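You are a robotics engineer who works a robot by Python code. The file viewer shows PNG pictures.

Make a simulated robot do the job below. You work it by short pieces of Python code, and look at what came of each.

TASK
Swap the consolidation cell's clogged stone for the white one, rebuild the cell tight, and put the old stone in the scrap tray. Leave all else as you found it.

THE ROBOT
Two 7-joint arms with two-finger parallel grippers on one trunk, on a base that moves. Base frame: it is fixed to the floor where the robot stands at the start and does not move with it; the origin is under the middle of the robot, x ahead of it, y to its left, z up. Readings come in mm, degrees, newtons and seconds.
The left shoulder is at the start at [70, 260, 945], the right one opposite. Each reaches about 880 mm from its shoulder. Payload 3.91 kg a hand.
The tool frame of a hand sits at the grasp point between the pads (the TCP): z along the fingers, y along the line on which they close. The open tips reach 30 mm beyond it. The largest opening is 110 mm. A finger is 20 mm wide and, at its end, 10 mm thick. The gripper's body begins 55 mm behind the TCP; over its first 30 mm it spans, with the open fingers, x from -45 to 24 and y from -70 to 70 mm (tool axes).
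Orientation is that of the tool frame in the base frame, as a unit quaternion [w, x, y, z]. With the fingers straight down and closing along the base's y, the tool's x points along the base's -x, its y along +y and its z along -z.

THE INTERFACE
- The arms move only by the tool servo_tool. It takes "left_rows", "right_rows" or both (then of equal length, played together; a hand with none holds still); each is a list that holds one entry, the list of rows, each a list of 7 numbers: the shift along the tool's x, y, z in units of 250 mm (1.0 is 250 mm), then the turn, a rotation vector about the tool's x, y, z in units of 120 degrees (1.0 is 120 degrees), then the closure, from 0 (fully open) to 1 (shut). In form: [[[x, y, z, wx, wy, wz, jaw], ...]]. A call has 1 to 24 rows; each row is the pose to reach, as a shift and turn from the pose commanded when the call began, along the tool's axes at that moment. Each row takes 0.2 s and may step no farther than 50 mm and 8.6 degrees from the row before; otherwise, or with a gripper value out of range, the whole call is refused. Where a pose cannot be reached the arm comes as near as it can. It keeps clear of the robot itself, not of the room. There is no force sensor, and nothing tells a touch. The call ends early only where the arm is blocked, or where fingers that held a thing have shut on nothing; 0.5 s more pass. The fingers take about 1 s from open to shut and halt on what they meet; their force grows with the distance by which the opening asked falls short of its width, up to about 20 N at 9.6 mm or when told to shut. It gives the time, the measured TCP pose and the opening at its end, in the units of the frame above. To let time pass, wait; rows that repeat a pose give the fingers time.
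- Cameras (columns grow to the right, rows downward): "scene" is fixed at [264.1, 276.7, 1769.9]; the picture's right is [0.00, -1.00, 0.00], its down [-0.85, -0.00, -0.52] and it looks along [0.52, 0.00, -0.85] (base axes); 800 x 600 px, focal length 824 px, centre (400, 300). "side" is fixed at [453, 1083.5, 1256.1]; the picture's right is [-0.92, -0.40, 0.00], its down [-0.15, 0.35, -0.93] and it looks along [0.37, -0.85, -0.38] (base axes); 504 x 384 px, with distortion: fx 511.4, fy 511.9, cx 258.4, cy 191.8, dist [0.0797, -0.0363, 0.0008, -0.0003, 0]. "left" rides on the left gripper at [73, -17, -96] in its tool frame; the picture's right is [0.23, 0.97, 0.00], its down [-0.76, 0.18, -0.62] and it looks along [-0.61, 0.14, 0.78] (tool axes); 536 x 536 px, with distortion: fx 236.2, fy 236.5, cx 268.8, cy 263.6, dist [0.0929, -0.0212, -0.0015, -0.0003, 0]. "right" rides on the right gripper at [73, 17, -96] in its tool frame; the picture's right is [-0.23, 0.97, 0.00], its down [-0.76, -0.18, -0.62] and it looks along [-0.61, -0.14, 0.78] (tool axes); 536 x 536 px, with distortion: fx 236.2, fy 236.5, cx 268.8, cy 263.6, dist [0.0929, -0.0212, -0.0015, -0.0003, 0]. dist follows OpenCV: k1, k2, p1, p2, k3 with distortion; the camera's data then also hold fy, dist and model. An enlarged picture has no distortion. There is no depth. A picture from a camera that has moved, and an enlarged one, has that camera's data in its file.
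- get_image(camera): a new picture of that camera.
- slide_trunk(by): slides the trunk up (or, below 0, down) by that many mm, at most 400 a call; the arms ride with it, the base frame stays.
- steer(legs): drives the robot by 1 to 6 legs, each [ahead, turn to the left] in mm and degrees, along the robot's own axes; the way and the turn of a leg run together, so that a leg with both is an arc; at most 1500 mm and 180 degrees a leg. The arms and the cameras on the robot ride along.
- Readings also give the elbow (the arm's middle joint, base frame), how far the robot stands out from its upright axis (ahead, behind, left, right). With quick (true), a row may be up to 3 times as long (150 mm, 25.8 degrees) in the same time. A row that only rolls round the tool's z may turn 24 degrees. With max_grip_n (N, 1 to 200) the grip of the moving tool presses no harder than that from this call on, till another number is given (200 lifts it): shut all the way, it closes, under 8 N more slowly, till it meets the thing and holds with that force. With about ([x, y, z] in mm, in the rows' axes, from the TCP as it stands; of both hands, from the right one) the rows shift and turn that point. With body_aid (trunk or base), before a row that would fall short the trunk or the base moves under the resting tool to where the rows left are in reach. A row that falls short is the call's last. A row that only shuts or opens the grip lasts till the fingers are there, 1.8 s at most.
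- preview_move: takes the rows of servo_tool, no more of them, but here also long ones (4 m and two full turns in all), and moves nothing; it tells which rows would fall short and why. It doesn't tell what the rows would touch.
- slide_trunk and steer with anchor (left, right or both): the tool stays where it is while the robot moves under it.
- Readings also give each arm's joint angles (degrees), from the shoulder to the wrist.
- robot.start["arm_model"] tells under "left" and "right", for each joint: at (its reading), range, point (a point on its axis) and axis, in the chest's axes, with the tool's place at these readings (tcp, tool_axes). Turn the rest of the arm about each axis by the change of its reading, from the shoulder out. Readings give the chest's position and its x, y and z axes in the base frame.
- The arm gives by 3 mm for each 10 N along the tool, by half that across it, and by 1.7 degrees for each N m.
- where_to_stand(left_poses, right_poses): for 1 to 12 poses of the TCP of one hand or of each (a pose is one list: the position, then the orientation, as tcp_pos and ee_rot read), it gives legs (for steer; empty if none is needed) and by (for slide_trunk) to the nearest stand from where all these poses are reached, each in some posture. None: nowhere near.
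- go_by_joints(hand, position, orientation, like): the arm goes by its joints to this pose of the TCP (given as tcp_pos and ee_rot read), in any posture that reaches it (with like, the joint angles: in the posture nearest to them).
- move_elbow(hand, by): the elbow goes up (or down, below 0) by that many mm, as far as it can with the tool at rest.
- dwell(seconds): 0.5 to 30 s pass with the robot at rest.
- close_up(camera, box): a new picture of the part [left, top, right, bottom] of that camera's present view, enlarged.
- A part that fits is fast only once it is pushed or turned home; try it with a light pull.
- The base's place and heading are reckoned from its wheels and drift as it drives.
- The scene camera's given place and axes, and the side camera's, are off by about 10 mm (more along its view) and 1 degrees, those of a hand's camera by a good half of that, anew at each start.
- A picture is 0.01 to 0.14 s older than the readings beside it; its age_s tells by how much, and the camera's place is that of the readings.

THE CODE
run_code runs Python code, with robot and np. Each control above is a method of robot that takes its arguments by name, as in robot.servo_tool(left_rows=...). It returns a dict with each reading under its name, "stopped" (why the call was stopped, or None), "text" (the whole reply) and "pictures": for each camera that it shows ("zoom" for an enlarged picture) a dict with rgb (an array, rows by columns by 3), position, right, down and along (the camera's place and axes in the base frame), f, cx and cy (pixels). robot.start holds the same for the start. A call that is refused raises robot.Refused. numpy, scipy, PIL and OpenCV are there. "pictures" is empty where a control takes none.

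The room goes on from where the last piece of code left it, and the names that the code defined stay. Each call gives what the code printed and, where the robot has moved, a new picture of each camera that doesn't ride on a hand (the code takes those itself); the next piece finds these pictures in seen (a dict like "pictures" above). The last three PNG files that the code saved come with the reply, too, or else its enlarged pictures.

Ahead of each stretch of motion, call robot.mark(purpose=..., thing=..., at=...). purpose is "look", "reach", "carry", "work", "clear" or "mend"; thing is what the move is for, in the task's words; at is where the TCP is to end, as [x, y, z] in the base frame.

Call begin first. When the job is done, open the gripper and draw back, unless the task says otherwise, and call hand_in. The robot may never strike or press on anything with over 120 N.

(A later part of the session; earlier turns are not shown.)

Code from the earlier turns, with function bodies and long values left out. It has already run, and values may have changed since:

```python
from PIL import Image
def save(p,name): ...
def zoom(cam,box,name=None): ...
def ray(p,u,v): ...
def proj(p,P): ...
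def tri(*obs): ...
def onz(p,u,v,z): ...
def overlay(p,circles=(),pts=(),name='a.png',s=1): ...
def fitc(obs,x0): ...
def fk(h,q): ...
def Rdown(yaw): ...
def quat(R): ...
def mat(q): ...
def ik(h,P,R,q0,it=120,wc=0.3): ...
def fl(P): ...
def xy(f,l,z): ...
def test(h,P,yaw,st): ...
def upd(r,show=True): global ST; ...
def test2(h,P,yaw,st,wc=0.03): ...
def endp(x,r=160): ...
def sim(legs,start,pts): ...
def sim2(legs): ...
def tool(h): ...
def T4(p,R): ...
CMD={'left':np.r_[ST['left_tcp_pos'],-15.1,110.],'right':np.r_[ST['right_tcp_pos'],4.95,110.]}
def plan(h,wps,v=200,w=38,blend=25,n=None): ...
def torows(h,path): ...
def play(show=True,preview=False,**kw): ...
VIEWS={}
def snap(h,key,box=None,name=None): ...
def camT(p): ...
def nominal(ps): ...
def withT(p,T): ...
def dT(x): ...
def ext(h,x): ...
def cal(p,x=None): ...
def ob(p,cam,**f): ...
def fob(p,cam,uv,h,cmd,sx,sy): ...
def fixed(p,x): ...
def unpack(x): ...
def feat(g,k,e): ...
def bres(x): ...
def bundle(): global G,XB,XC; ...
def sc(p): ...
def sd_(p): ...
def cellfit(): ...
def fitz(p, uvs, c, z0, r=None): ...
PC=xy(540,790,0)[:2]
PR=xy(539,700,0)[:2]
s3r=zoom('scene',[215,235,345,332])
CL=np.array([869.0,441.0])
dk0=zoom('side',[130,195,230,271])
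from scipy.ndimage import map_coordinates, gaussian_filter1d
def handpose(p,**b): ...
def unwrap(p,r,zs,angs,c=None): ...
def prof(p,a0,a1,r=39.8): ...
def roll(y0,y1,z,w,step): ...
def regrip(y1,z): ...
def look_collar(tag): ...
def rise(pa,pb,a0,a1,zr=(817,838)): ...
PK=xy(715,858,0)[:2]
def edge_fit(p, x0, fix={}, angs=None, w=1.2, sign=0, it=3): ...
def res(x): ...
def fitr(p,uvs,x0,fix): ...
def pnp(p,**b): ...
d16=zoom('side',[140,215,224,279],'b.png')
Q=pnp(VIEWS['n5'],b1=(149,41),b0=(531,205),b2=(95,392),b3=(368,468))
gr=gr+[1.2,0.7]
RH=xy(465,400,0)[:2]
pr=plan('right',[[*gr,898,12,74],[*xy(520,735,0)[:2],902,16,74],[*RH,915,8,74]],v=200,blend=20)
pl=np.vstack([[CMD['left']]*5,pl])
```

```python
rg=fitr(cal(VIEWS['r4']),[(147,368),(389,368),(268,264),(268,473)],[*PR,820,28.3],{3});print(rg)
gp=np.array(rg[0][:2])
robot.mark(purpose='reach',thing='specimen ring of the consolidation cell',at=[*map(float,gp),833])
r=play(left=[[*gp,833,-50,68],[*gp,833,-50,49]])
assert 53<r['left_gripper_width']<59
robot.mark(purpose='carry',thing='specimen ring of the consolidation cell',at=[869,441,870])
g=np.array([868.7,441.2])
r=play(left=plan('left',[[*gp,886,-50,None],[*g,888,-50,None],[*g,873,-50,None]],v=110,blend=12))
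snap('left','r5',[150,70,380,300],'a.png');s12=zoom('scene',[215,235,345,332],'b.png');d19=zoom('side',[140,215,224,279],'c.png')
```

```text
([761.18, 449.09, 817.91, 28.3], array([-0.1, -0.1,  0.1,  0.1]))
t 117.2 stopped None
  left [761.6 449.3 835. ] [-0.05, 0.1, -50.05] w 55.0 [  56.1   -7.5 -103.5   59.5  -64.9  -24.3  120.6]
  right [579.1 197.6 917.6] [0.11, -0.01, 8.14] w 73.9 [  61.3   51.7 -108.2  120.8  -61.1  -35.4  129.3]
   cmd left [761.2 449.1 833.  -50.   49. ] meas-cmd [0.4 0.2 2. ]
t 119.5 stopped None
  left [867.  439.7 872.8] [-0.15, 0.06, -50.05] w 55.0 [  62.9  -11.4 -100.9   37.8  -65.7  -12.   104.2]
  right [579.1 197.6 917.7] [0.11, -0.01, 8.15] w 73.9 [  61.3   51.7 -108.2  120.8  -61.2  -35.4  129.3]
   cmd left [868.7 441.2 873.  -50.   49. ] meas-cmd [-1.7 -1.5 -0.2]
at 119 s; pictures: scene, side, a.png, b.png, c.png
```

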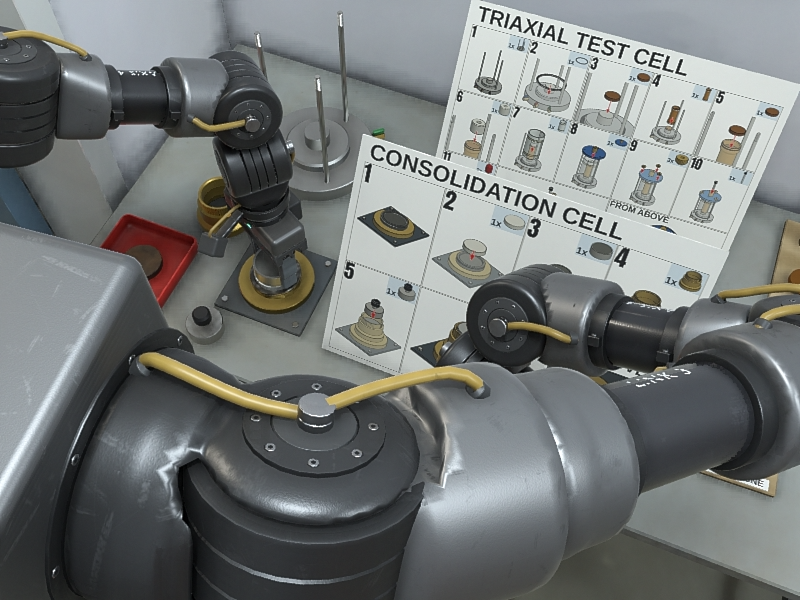

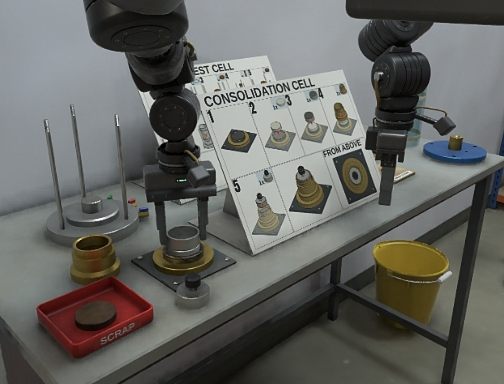

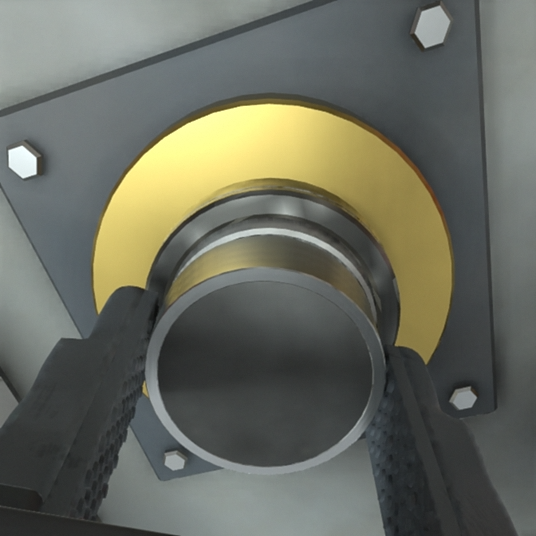

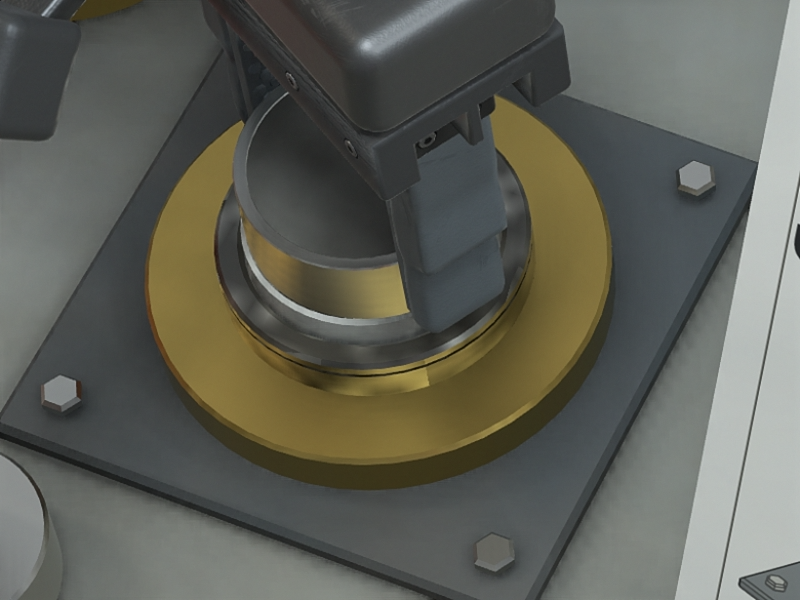

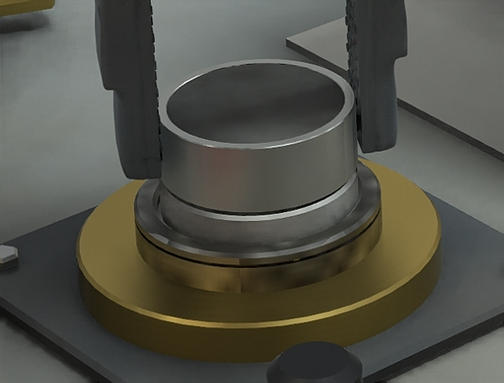

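```python
g=g+[0.2,0.3]
robot.mark(purpose='carry',thing='specimen ring of the consolidation cell',at=[*map(float,g),871.2])
r=play(left=[[*g,871.2,-50,49]])
robot.mark(purpose='clear',thing='specimen ring of the consolidation cell',at=[*map(float,g),871.2])
r=play(left=[[*g,871.2,-50,78]],show=False)
robot.mark(purpose='reach',thing='collar of the consolidation cell',at=[*map(float,PK),874.5])
r=play(left=plan('left',[[*g,912,-50,80],[*PK,912,-45,80],[*PK,874.5,-45,80]],v=150,blend=18))
snap('left','k11',[150,50,380,280],'a.png');s13=zoom('scene',[215,235,345,332],'b.png');d20=zoom('side',[140,215,224,279]);d21=zoom('side',[50,220,170,311])
Image.fromarray(np.hstack([d20['rgb'][:383],d21['rgb'][:383]])).save('c.png')
```

```text
t 119.9 stopped None
  left [868.8 440.3 872. ] [-0.1, -0.05, -50.05] w 55.0 [  62.7  -11.6 -101.    37.3  -65.5  -11.9  103.9]
  right [579.  197.4 917.7] [0.11, -0.01, 8.15] w 73.9 [  61.3   51.7 -108.2  120.8  -61.1  -35.4  129.3]
   cmd left [868.9 441.5 871.2 -50.   49. ] meas-cmd [-0.1 -1.2  0.8]
t 122.9 stopped None
  left [985.1 528.3 876.4] [-0.26, 0.02, -45.18] w 81.0 [  66.7  -12.3 -134.5   16.5  -52.9   26.8  107.3]
  right [580.2 199.4 917.2] [0.11, -0.01, 8.14] w 73.9 [  61.4   51.7 -108.2  120.9  -61.3  -35.4  129.5]
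   cmd left [983.4 529.4 874.5 -45.   80. ] meas-cmd [ 1.7 -1.1  1.9]
at 123 s; pictures: scene, side, a.png, b.png, c.png
```

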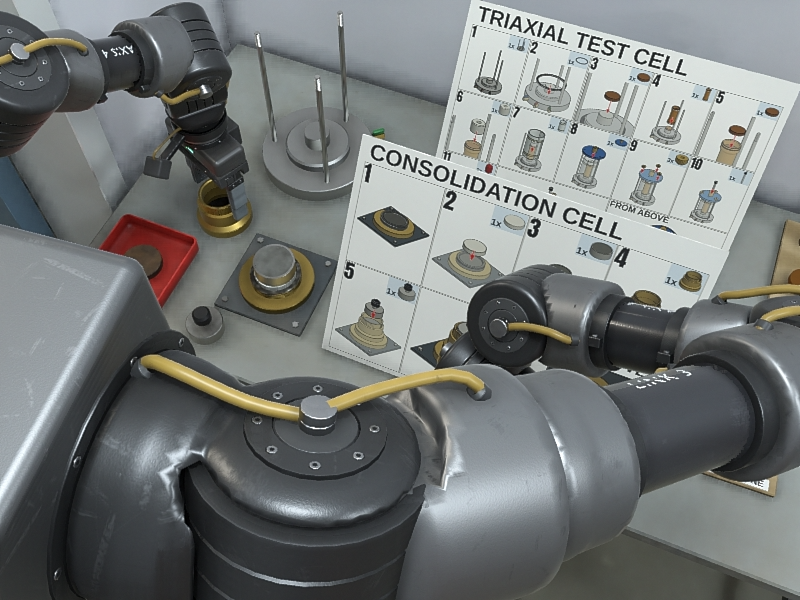

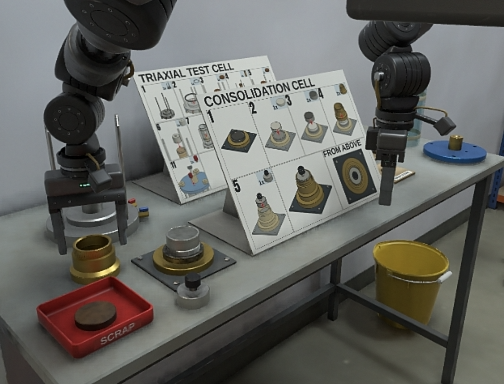

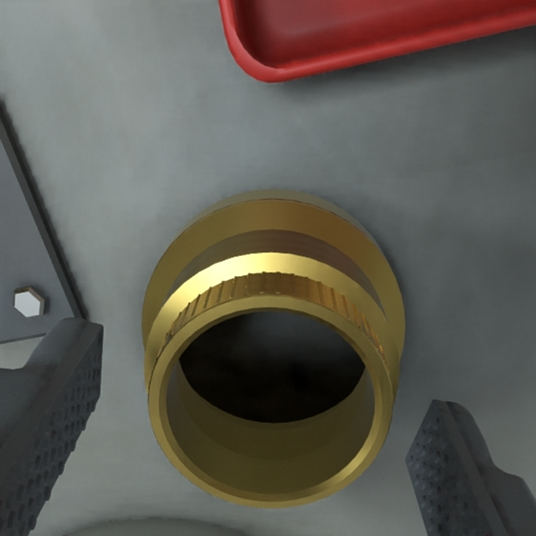

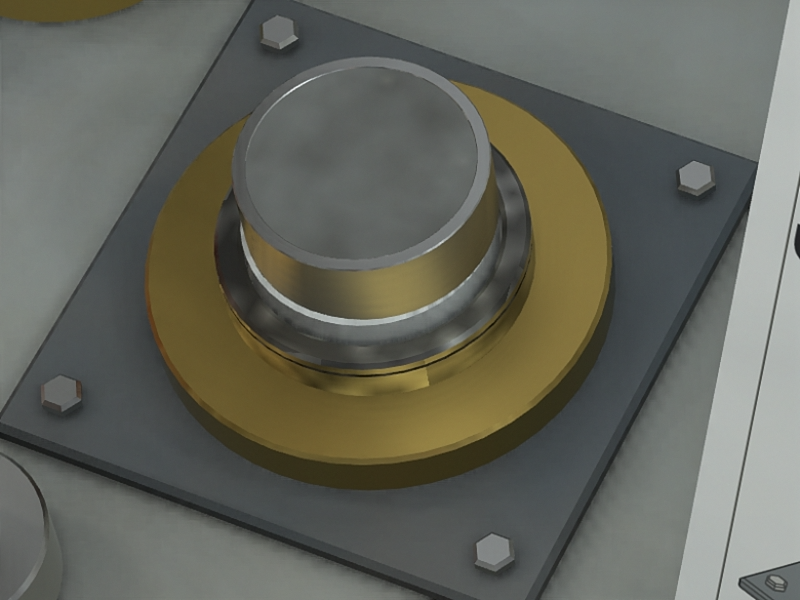

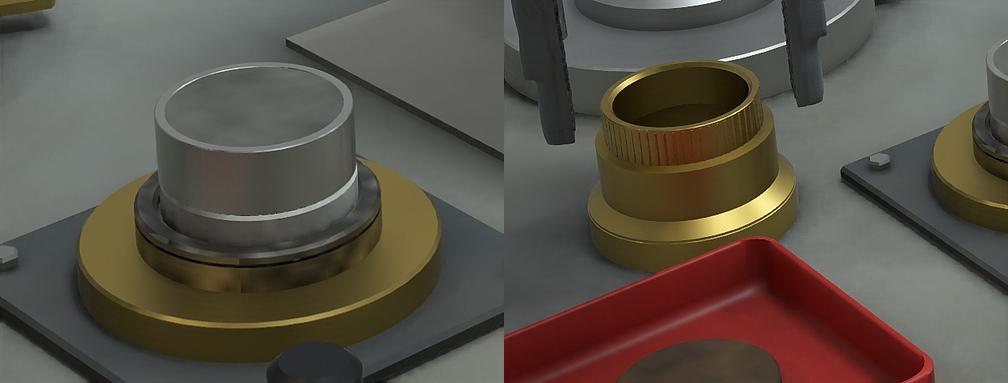

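```python
ref=fitr(cal(VIEWS['k0']),[(141,408),(389,412),(265,304),(265,518)],[*CL,875,29.9],{3})[0];c=VIEWS['k0']['cmd']
reft=Rdown(c[3]).T@(np.array(ref[:3])-c[:3]);print('ref in tool',reft)
now=fitr(cal(VIEWS['k11']),[(147,398),(393,402),(270,294),(270,508)],[*PK,857,29.9],{3})[0];print(now)
gk=np.array(now[:3])-Rdown(-45)@np.array([reft[0]*.5,reft[1],reft[2]]);print(gk)
assert np.linalg.norm(gk-CMD['left'][:3])<4
robot.mark(purpose='reach',thing='collar of the consolidation cell',at=gk.tolist())
r=play(left=[[*gk,-45,72],[*gk,-45,66],[*gk,-45,45]])
assert 56<r['left_gripper_width']<61
robot.mark(purpose='carry',thing='collar of the consolidation cell',at=[869,441,899])
r=play(left=plan('left',[[*gk[:2],950,-35,None],[*CL,950,-8,None],[*CL,932,-5,None]],v=120,blend=18))
snap('left','k12',[150,50,380,280],'a.png');s14=zoom('scene',[215,225,345,322],'b.png');d22=zoom('side',[130,190,234,269],'c.png')
```

```text
ref in tool [-1.7  0.1 19.2]
[984.23, 529.92, 852.57, 29.9]
[983.6 530.4 871.7]
t 123.9 stopped None
  left [983.8 528.  873.2] [-0.26, 0.02, -45.18] w 58.0 [  66.7  -12.1 -136.1   17.7  -51.5   27.5  109.1]
  right [580.  198.9 916.9] [0.11, -0.01, 8.15] w 73.9 [  61.4   51.7 -108.2  120.9  -61.3  -35.4  129.5]
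   cmd left [983.6 530.4 871.7 -45.   45. ] meas-cmd [ 0.2 -2.4  1.5]
t 126.6 stopped None
  left [868.2 440.7 932.1] [0.11, 0.12, -5.16] w 58.0 [ 68.2  -7.  -96.5  52.5 -73.7 -14.7 158.6]
  right [580.5 199.  916.9] [0.11, -0.01, 8.15] w 73.9 [  61.4   51.7 -108.2  120.9  -61.3  -35.4  129.5]
   cmd left [869. 441. 932.  -5.  45.] meas-cmd [-0.8 -0.3  0.1]
at 127 s; pictures: scene, side, a.png, b.png, c.png
```

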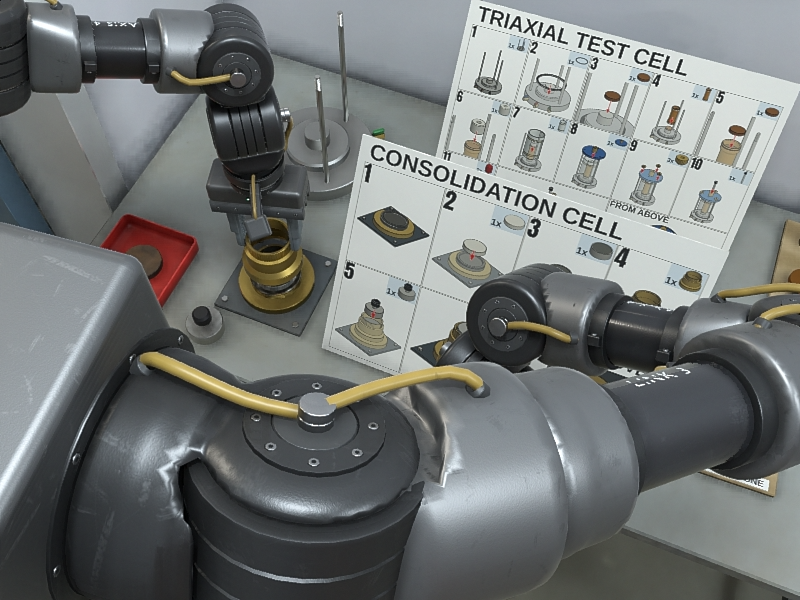

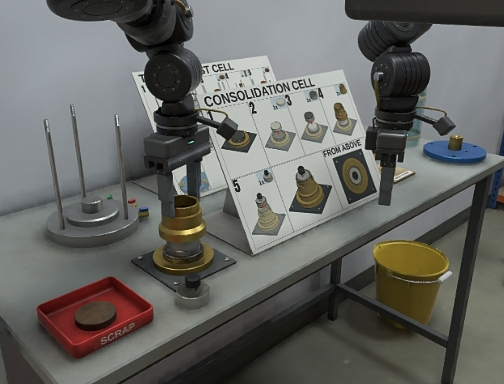

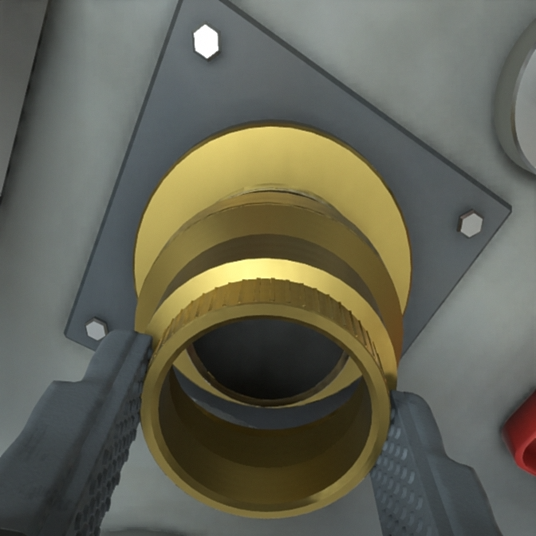

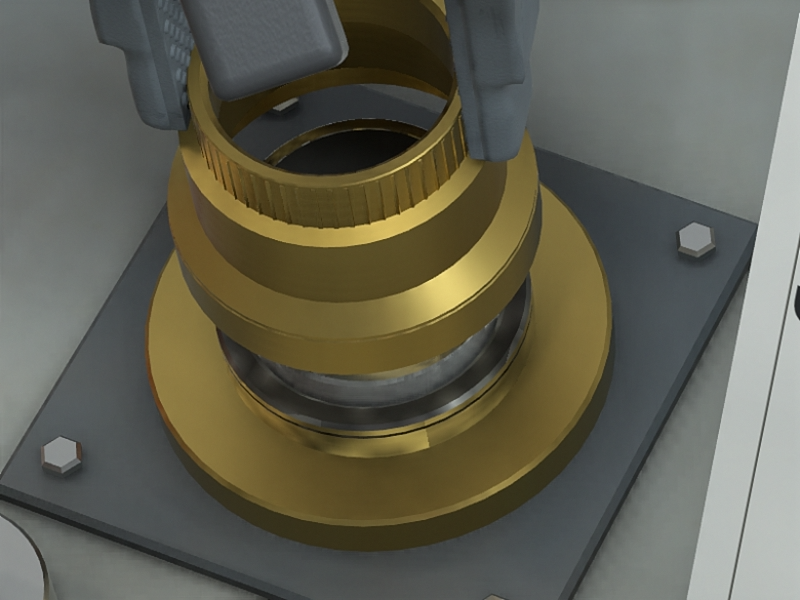

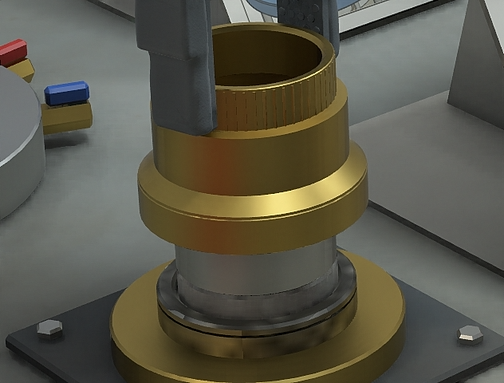

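```python
def sil(p,z,r,dz=1.5,w=3):
    # lateral offset (mm, along the picture's right) of a vertical cylinder from the cell axis, from its two silhouette edges
    o=np.array(p['position']);d=CL-o[:2];d/=np.linalg.norm(d);n=np.array([d[1],-d[0]]);out=[]
    for sg in(-1,1):
        t=np.arange(-w,w,.05);T,Z=np.meshgrid(sg*r+t,np.linspace(z-dz,z+dz,9))
        q=proj(p,np.stack([CL[0]+n[0]*T.ravel(),CL[1]+n[1]*T.ravel(),Z.ravel()],1))
        I=np.stack([map_coordinates(p['rgb'][...,k].astype(float),[q[:,1],q[:,0]],order=1).reshape(T.shape).mean(0) for k in range(3)],-1)
        out.append(t[np.linalg.norm(gaussian_filter1d(I,3,axis=0,order=1),axis=1).argmax()])
    return n,np.round(out,2)
def offs(s,d,z,r):
    n1,a=sil(sc(s),z,r);n2,b=sil(sd_(d),z,r);print(a.tolist(),b.tolist());return np.linalg.solve([n1,n2],[a.mean(),b.mean()])
o_ref=offs(VIEWS['k6_s'],VIEWS['k6_d'],835,39.8);print('ref',o_ref)
print('now',offs(s14,d22,868,39.8))
print('skirt bottom',fitz(sd_(d22),[(252,254)],CL,857,39.6))
print(fitc([(sc(s14),[(167,205),(540,200),(355,341)]),(sd_(d22),[(137,175),(368,175),(253,221)])],[869,441,871,40]))
print(fitc([(sc(VIEWS['k6_s']),[(188,222),(552,218),(370,362)]),(sd_(VIEWS['k6_d']),[(147,248),(385,247),(266,299)])],[869,441,838,40]))
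```

```text
[-0.35, -0.25] [-0.45, -0.2]
ref [0.2 0.4]
[0.15, 0.3] [0.4, 0.7]
now [-0.4 -0.3]
skirt bottom (array([859.2]), array([-0.1]))
(array([868.5, 440. , 872. ,  40.2]), np.float64(1.07))
(array([869.2, 440.5, 837.3,  40.3]), np.float64(1.36))
at 127 s; pictures: none, as the robot has not moved
```

```python
g=CL+[0.5,0.6]
robot.mark(purpose='carry',thing='collar of the consolidation cell',at=[*map(float,g),896])
r=play(left=plan('left',[[*g,926,-5,None],[*g,896,-5,None]],v=35,blend=2))
look_collar('k13');print('now',offs(VIEWS['k13_s'],VIEWS['k13_d'],835,39.8))
```

```text
t 128.3 stopped None
  left [867.7 440.4 900.1] [0.11, 0.12, -5.27] w 57.6 [ 65.2  -9.1 -98.7  44.8 -69.3 -13.8 153.1]
  right [579.7 199.1 917.1] [0.11, -0.01, 8.15] w 73.9 [  61.3   51.7 -108.2  120.9  -61.3  -35.4  129.4]
   cmd left [869.5 441.6 896.   -5.   45. ] meas-cmd [-1.8 -1.2  4.1]
rise side (6.1, 1.0) scene (6.0, 0.8)
[-0.3, -0.25] [-0.5, -0.2]
now [0.2 0.3]
at 128 s; pictures: scene, side, a.png, b.png, c.png
```

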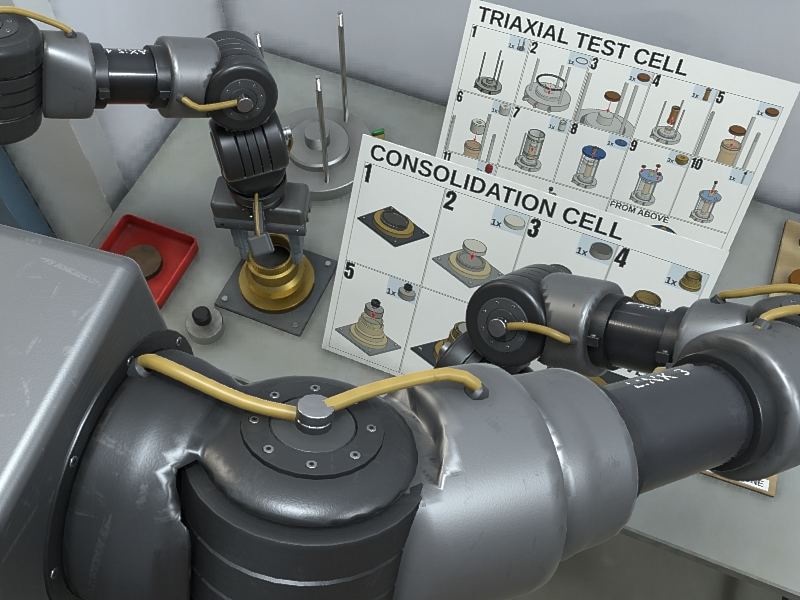

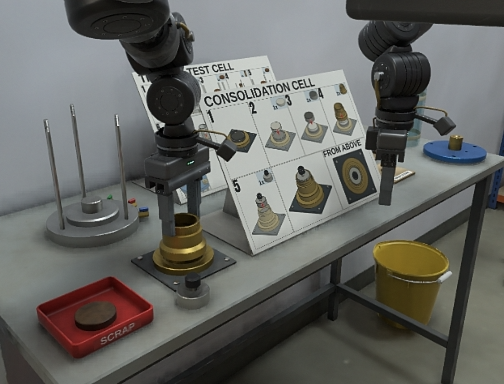

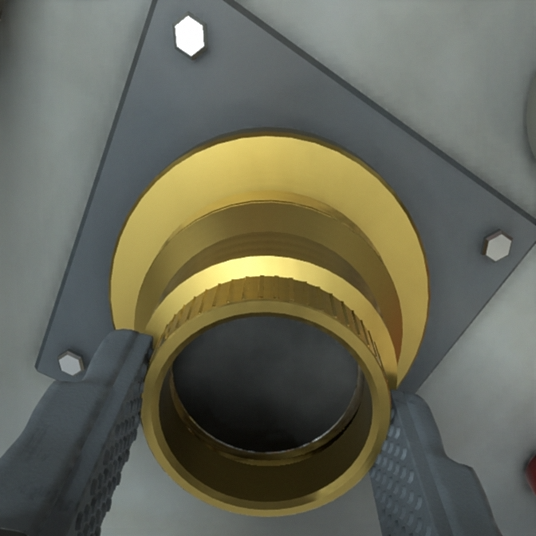

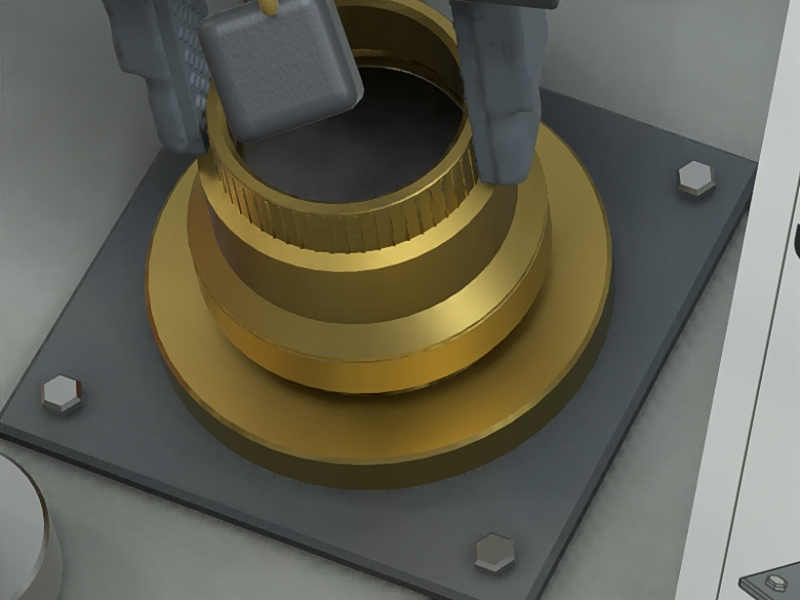

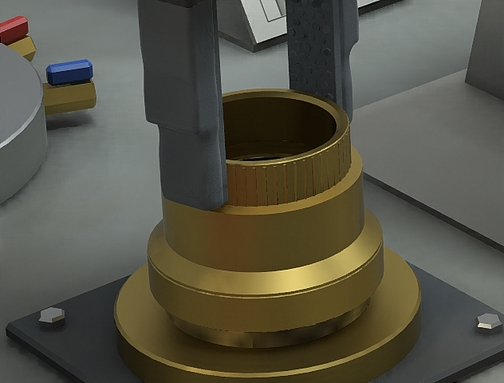

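```python
robot.mark(purpose='work',thing='collar of the consolidation cell',at=[869,441,896])
r=play(left=[[*CL,896,-12,45]]+roll(-12,-212,896,45,15.5)+[[*CL,896,-220,45]])
look_collar('k14');print('now',offs(VIEWS['k14_s'],VIEWS['k14_d'],834,39.8))
```

```text
t 131.7 stopped None
  left [867.8 440.5 897.7] [-0.03, -0.25, 139.76] w 57.6 [  74.9  -12.5 -127.3   53.2  -54.1    7.   -42.2]
  right [580.1 199.1 917.2] [0.11, -0.01, 8.15] w 73.9 [  61.4   51.7 -108.2  120.9  -61.4  -35.4  129.6]
   cmd left [ 869.  441.  896. -220.   45.] meas-cmd [-1.2 -0.5  1.7]
rise side (4.88, 1.0) scene (4.74, 0.89)
[-0.4, -0.25] [-0.35, -0.1]
now [0.  0.3]
at 132 s; pictures: scene, side, a.png, b.png, c.png
```

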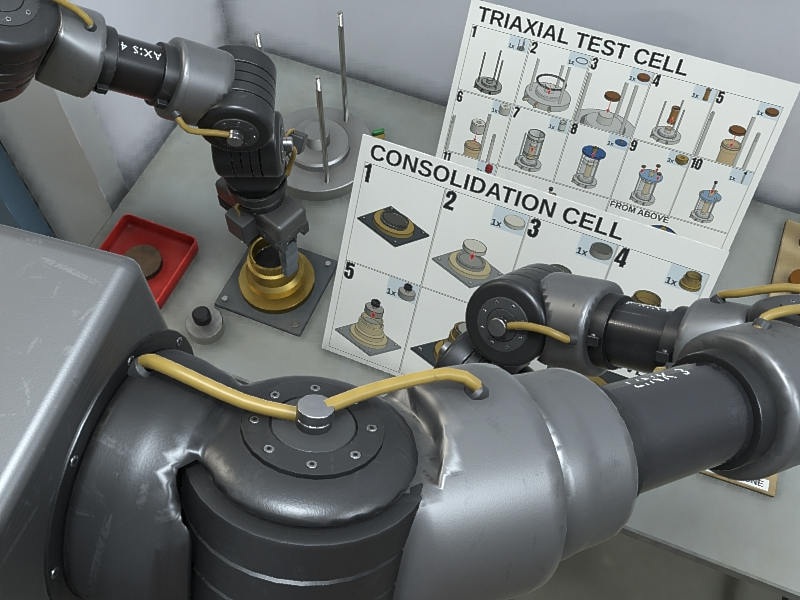

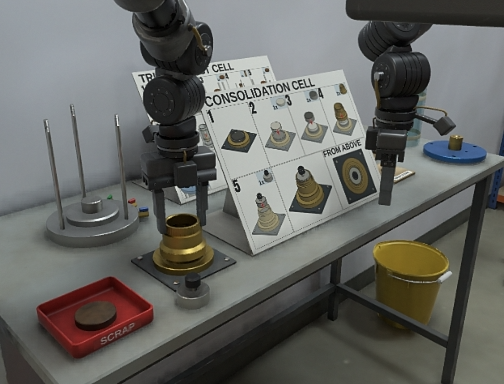

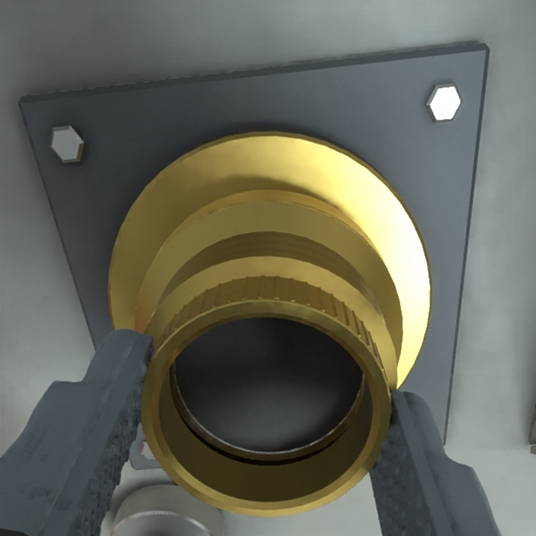

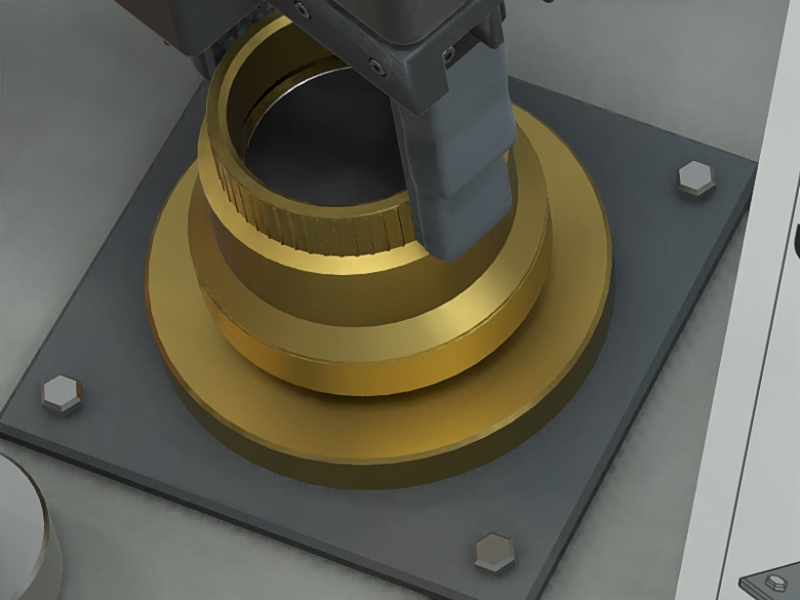

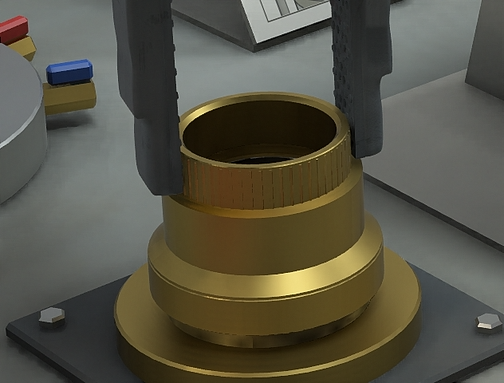

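```python
h=4.85
for i in range(3):
    z=893.0+h
    r=regrip(8,z)
    robot.mark(purpose='work',thing='collar of the consolidation cell',at=[869,441,z-1.4])
    r=play(left=[[*CL,z-.8,0,45]]+roll(0,-214,z-.8,45,17)+[[*CL,z-1.4,-222,45]])
    look_collar(f'k{15+i}')
    hn=rise(sd_(dk0),sd_(VIEWS[f'k{15+i}_d']),95,150)[0]
    if abs(h-hn-1.28)>.25: print('unexpected');h=hn;break
    h=hn
```

```text
t 135.1 stopped None
  left [868.1 440.4 898.2] [0.24, 0.1, 7.91] w 58.2 [ 55.1  -8.7 -66.6  39.1 -76.  -42.2 148.1]
  right [580.1 199.3 917.2] [0.11, -0.01, 8.15] w 73.9 [  61.3   51.7 -108.2  120.9  -61.3  -35.4  129.5]
   cmd left [869.  441.  897.9   8.   45. ] meas-cmd [-0.9 -0.6  0.4]
t 138.6 stopped None
  left [868.4 441.  897.1] [0.02, -0.36, 137.65] w 57.9 [  74.   -12.4 -125.6   52.   -55.3    6.3  -46. ]
  right [579.9 199.1 917.2] [0.11, -0.01, 8.15] w 73.9 [  61.4   51.7 -108.2  120.9  -61.3  -35.4  129.5]
   cmd left [ 869.   441.   896.5 -222.    45. ] meas-cmd [-0.6  0.   0.6]
rise side (3.6, 1.0) scene (3.5, 0.91)
t 142.3 stopped None
  left [868.6 440.9 897.6] [0.02, 0.23, 7.91] w 58.4 [ 54.2  -8.5 -64.   39.5 -76.1 -44.5 146.7]
  right [580.1 199.1 917.1] [0.11, -0.01, 8.15] w 73.9 [  61.4   51.7 -108.2  121.   -61.4  -35.4  129.6]
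   cmd left [869.  441.  896.6   8.   45. ] meas-cmd [-0.4 -0.1  1. ]
t 145.7 stopped None
  left [869.3 440.2 895.8] [0.15, -0.07, 137.91] w 58.4 [  73.3  -11.7 -123.2   51.8  -56.7    4.2  -47.2]
  right [580.2 199.  917.1] [0.11, -0.01, 8.14] w 73.9 [  61.5   51.7 -108.2  121.   -61.4  -35.4  129.6]
   cmd left [ 869.   441.   895.2 -222.    45. ] meas-cmd [ 0.3 -0.8  0.6]
rise side (2.3, 1.0) scene (2.2, 0.92)
t 150.1 stopped None
  left [869.2 440.1 895.4] [0.23, -0.02, 8.02] w 58.8 [ 54.1  -8.9 -64.3  38.5 -75.4 -44.4 146.2]
  right [580.1 199.2 917.2] [0.11, -0.01, 8.15] w 73.9 [  61.3   51.7 -108.2  120.8  -61.3  -35.4  129.4]
   cmd left [869.  441.  895.3   8.   45. ] meas-cmd [ 0.2 -0.9  0.1]
t 153.5 stopped None
  left [870.1 440.3 893.4] [-0.07, -0.15, 137.91] w 58.8 [  73.3  -12.1 -124.2   51.4  -56.1    5.   -47. ]
  right [580.3 199.1 917.2] [0.11, -0.01, 8.14] w 73.9 [  61.5   51.7 -108.2  121.   -61.5  -35.4  129.7]
   cmd left [ 869.   441.   893.9 -222.    45. ] meas-cmd [ 1.1 -0.7 -0.5]
rise side (1.02, 1.0) scene (0.96, 0.95)
at 153 s; pictures: scene, side, a.png, b.png, c.png
```

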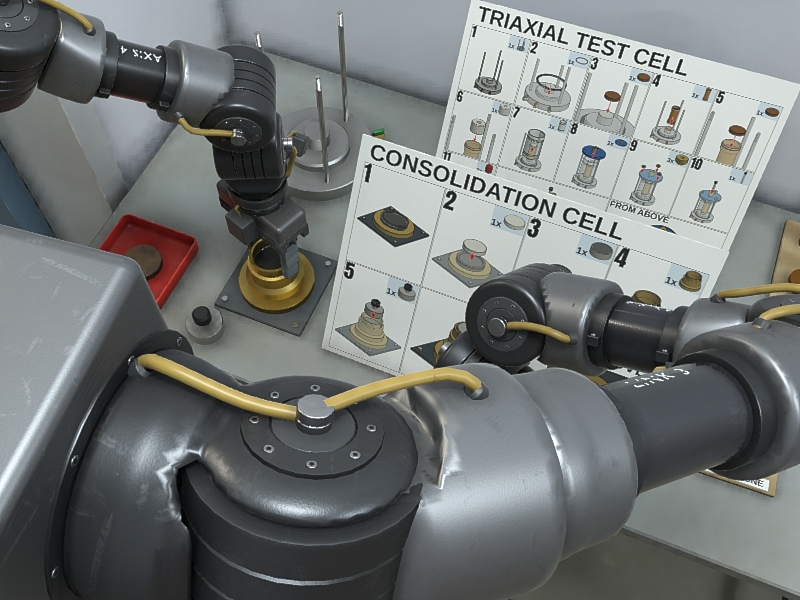

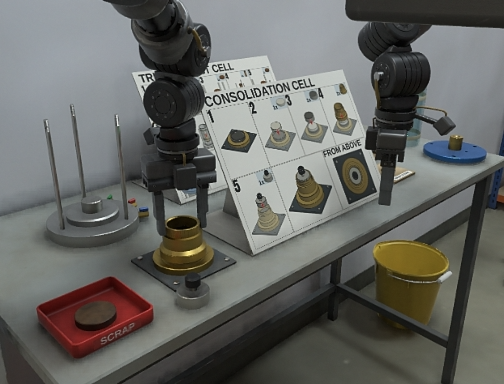

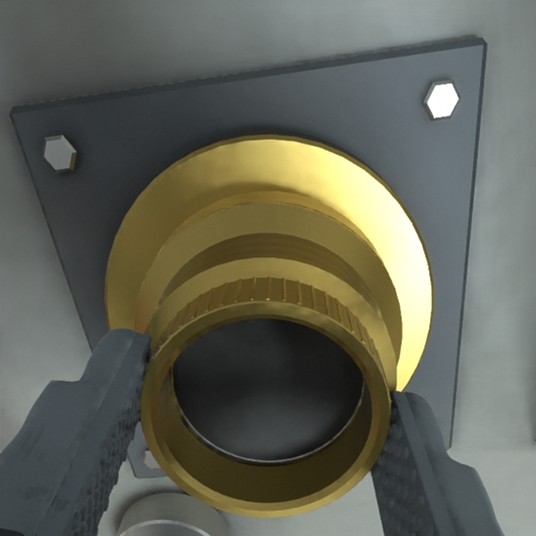

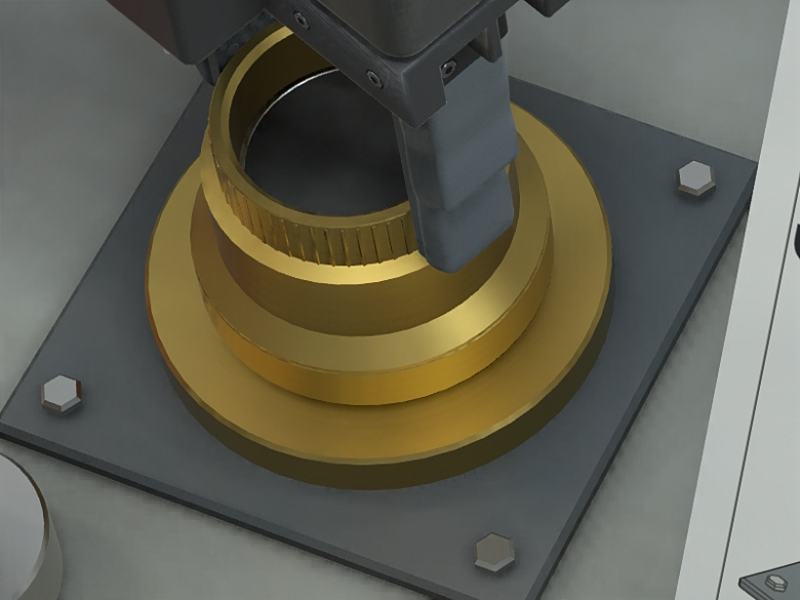

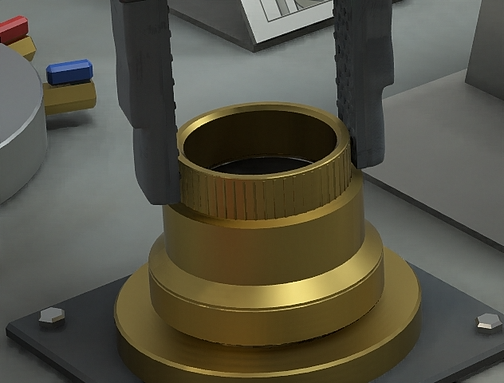

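```python
z=894.0
r=regrip(8,z)
snap('left','t0',[150,50,380,280])
robot.mark(purpose='work',thing='collar of the consolidation cell',at=[869,441,z-1.1])
r=play(left=[[*CL,z-.8,0,45]]+roll(0,-160,z-.8,45,16)+[[*CL,z-1.1,y,45] for y in (-168,-175,-181,-186)])
look_collar('t1')
def ribs(keys,name='a.png'):
    im=[unwrap(sd_(VIEWS[k+'_d']),30,np.arange(877,858,-.2),np.arange(70,170,.125)) for k in keys if k+'_d' in VIEWS]
    im+=[unwrap(cal(VIEWS[k]),30,np.arange(877,858,-.2),np.arange(-50,50,.125)+193+VIEWS[k]['cmd'][3]) for k in keys]
    Image.fromarray(np.clip(np.vstack(im)*1.6,0,255).astype(np.uint8)).save(name)
ribs(['t0','t1'],'b.png')
```

```text
t 157.2 stopped None
  left [870.4 440.5 893.7] [0.02, 0.23, 8.15] w 58.8 [ 53.4  -8.7 -62.3  38.4 -75.1 -46.  144.8]
  right [580.  199.  917.1] [0.11, -0.01, 8.15] w 73.9 [  61.3   51.7 -108.2  120.7  -61.2  -35.4  129.3]
   cmd left [869. 441. 894.   8.  45.] meas-cmd [ 1.4 -0.5 -0.3]
t 160.6 stopped None
  left [870.5 440.3 893.1] [0.11, 0.01, 174.84] w 57.8 [  69.6  -10.5 -113.7   48.1  -62.2   -2.5  -17.8]
  right [580.2 199.1 917.2] [0.11, -0.01, 8.15] w 73.9 [  61.4   51.7 -108.2  120.9  -61.3  -35.4  129.5]
   cmd left [ 869.   441.   892.9 -186.    45. ] meas-cmd [ 1.5 -0.7  0.2]
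rise side (0.0, 1.0) scene (0.02, 0.98)
at 161 s; pictures: scene, side, a.png, c.png, b.png
```

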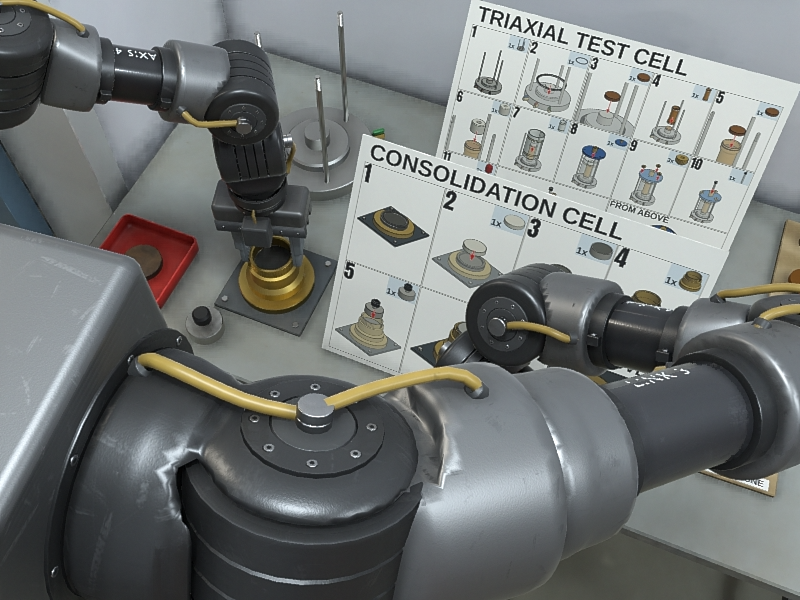

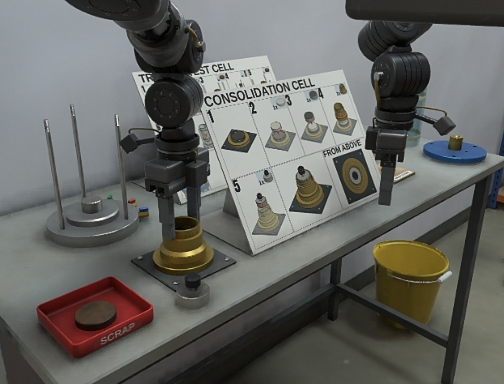

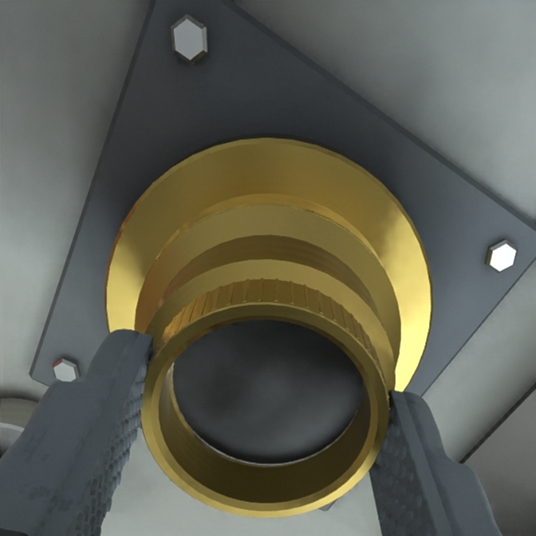

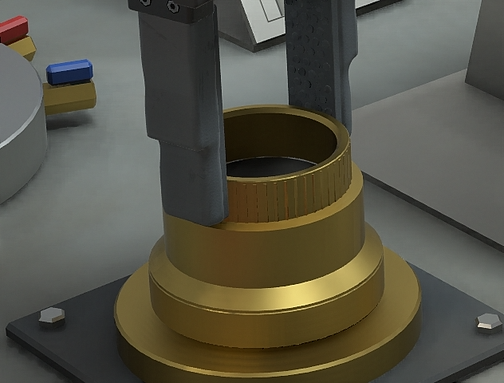

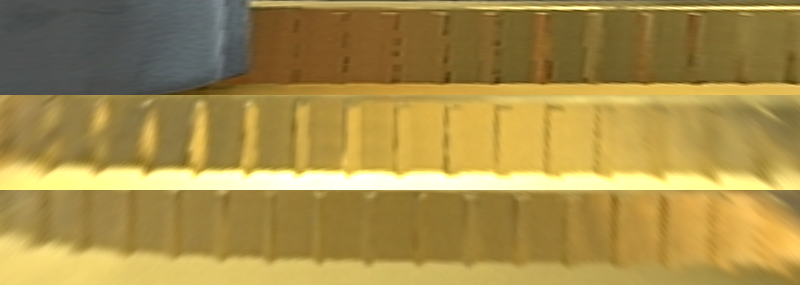

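```python
robot.mark(purpose='work',thing='collar of the consolidation cell',at=[869,441,895.2])
r=play(left=[[*CL,892.9,-191,45],[*CL,892.9,-195.5,45],[*CL,895.2,-195.5,45]])
look_collar('t2');ribs(['t1','t2'],'b.png')
im=[unwrap(sc(p),30,np.arange(877,858,-.15),np.arange(150,250,.125)) for p in (s3r,VIEWS['t1_s'],VIEWS['t2_s'])]
Image.fromarray(np.clip(np.vstack(im)*1.6,0,255).astype(np.uint8)).save('a.png')
```

```text
t 161.4 stopped None
  left [870.1 440.4 893.1] [0.01, -0.11, 165.07] w 58.5 [  70.5  -10.8 -116.2   49.   -60.9   -0.6  -25.6]
  right [580.3 199.1 917. ] [0.11, -0.01, 8.14] w 73.9 [  61.4   51.7 -108.2  120.9  -61.3  -35.4  129.5]
   cmd left [ 869.   441.   895.2 -195.5   45. ] meas-cmd [ 1.1 -0.6 -2.1]
rise side (0.0, 1.0) scene (0.02, 0.98)
at 161 s; pictures: scene, side, c.png, b.png, a.png
```

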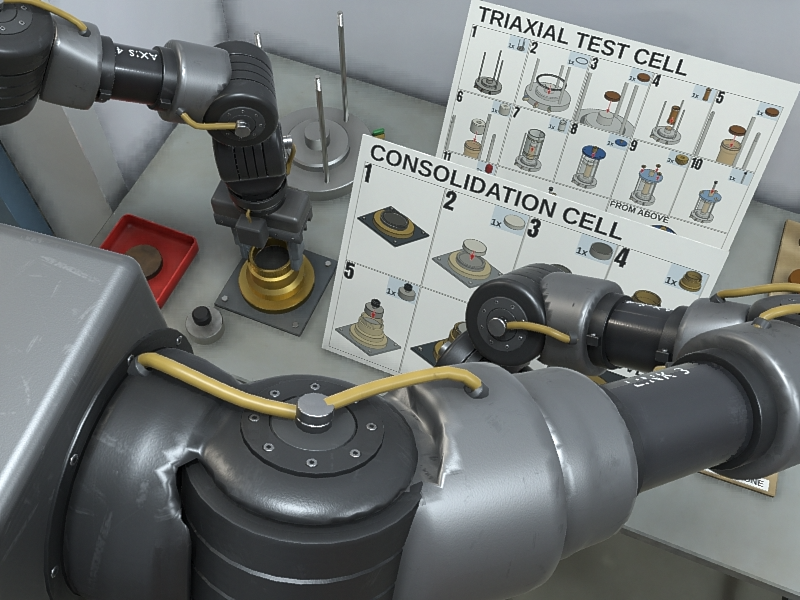

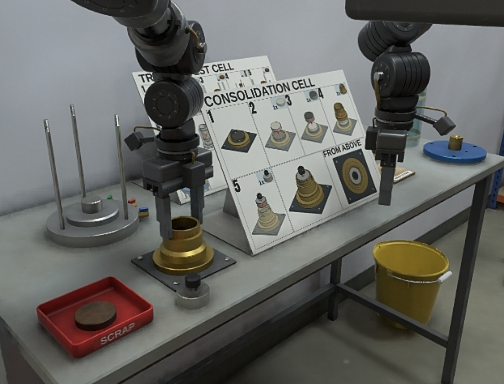

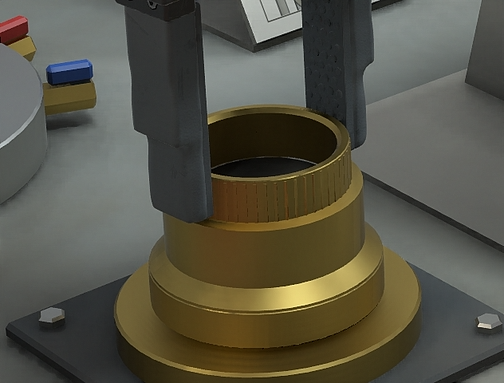

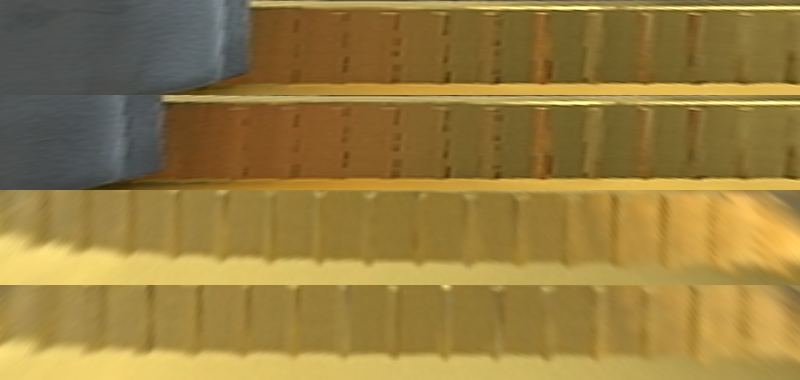

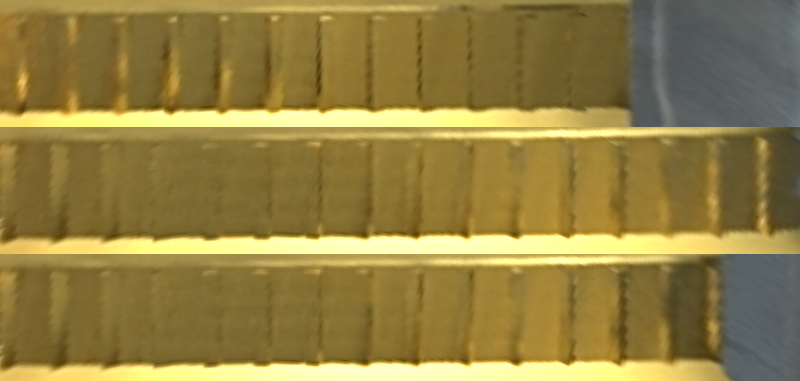

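```python
Y=-195.5
sq=zoom('scene',[160,285,250,352]);dq=zoom('side',[160,260,230,313])
robot.mark(purpose='clear',thing='collar of the consolidation cell',at=[869,441,895.2])
r=play(left=[[*CL,895.2,Y,76]],show=False)
robot.mark(purpose='reach',thing='loading cap of the consolidation cell',at=[*map(float,PC),857.5])
r=play(left=plan('left',[[*CL,928,Y,76],[*PC,925,Y,46],[*PC,857.5,Y,46]],v=140,blend=16))
snap('left','c1',[190,150,340,300],'a.png');zoom('side',[150,240,240,309],'b.png');s15=zoom('scene',[215,225,345,322],'c.png')
```

```text
t 164.4 stopped None
  left [797.7 531.  858.5] [0.13, -0.1, 164.6] w 46.9 [  66.5    4.2 -116.    78.9  -58.4  -18.   -15.2]
  right [580.1 199.2 917.2] [0.11, -0.01, 8.15] w 73.9 [  61.3   51.7 -108.2  120.8  -61.2  -35.4  129.4]
   cmd left [ 795.7  531.6  857.5 -195.5   46. ] meas-cmd [ 2.  -0.6  1. ]
at 164 s; pictures: scene, side, a.png, b.png, c.png
```

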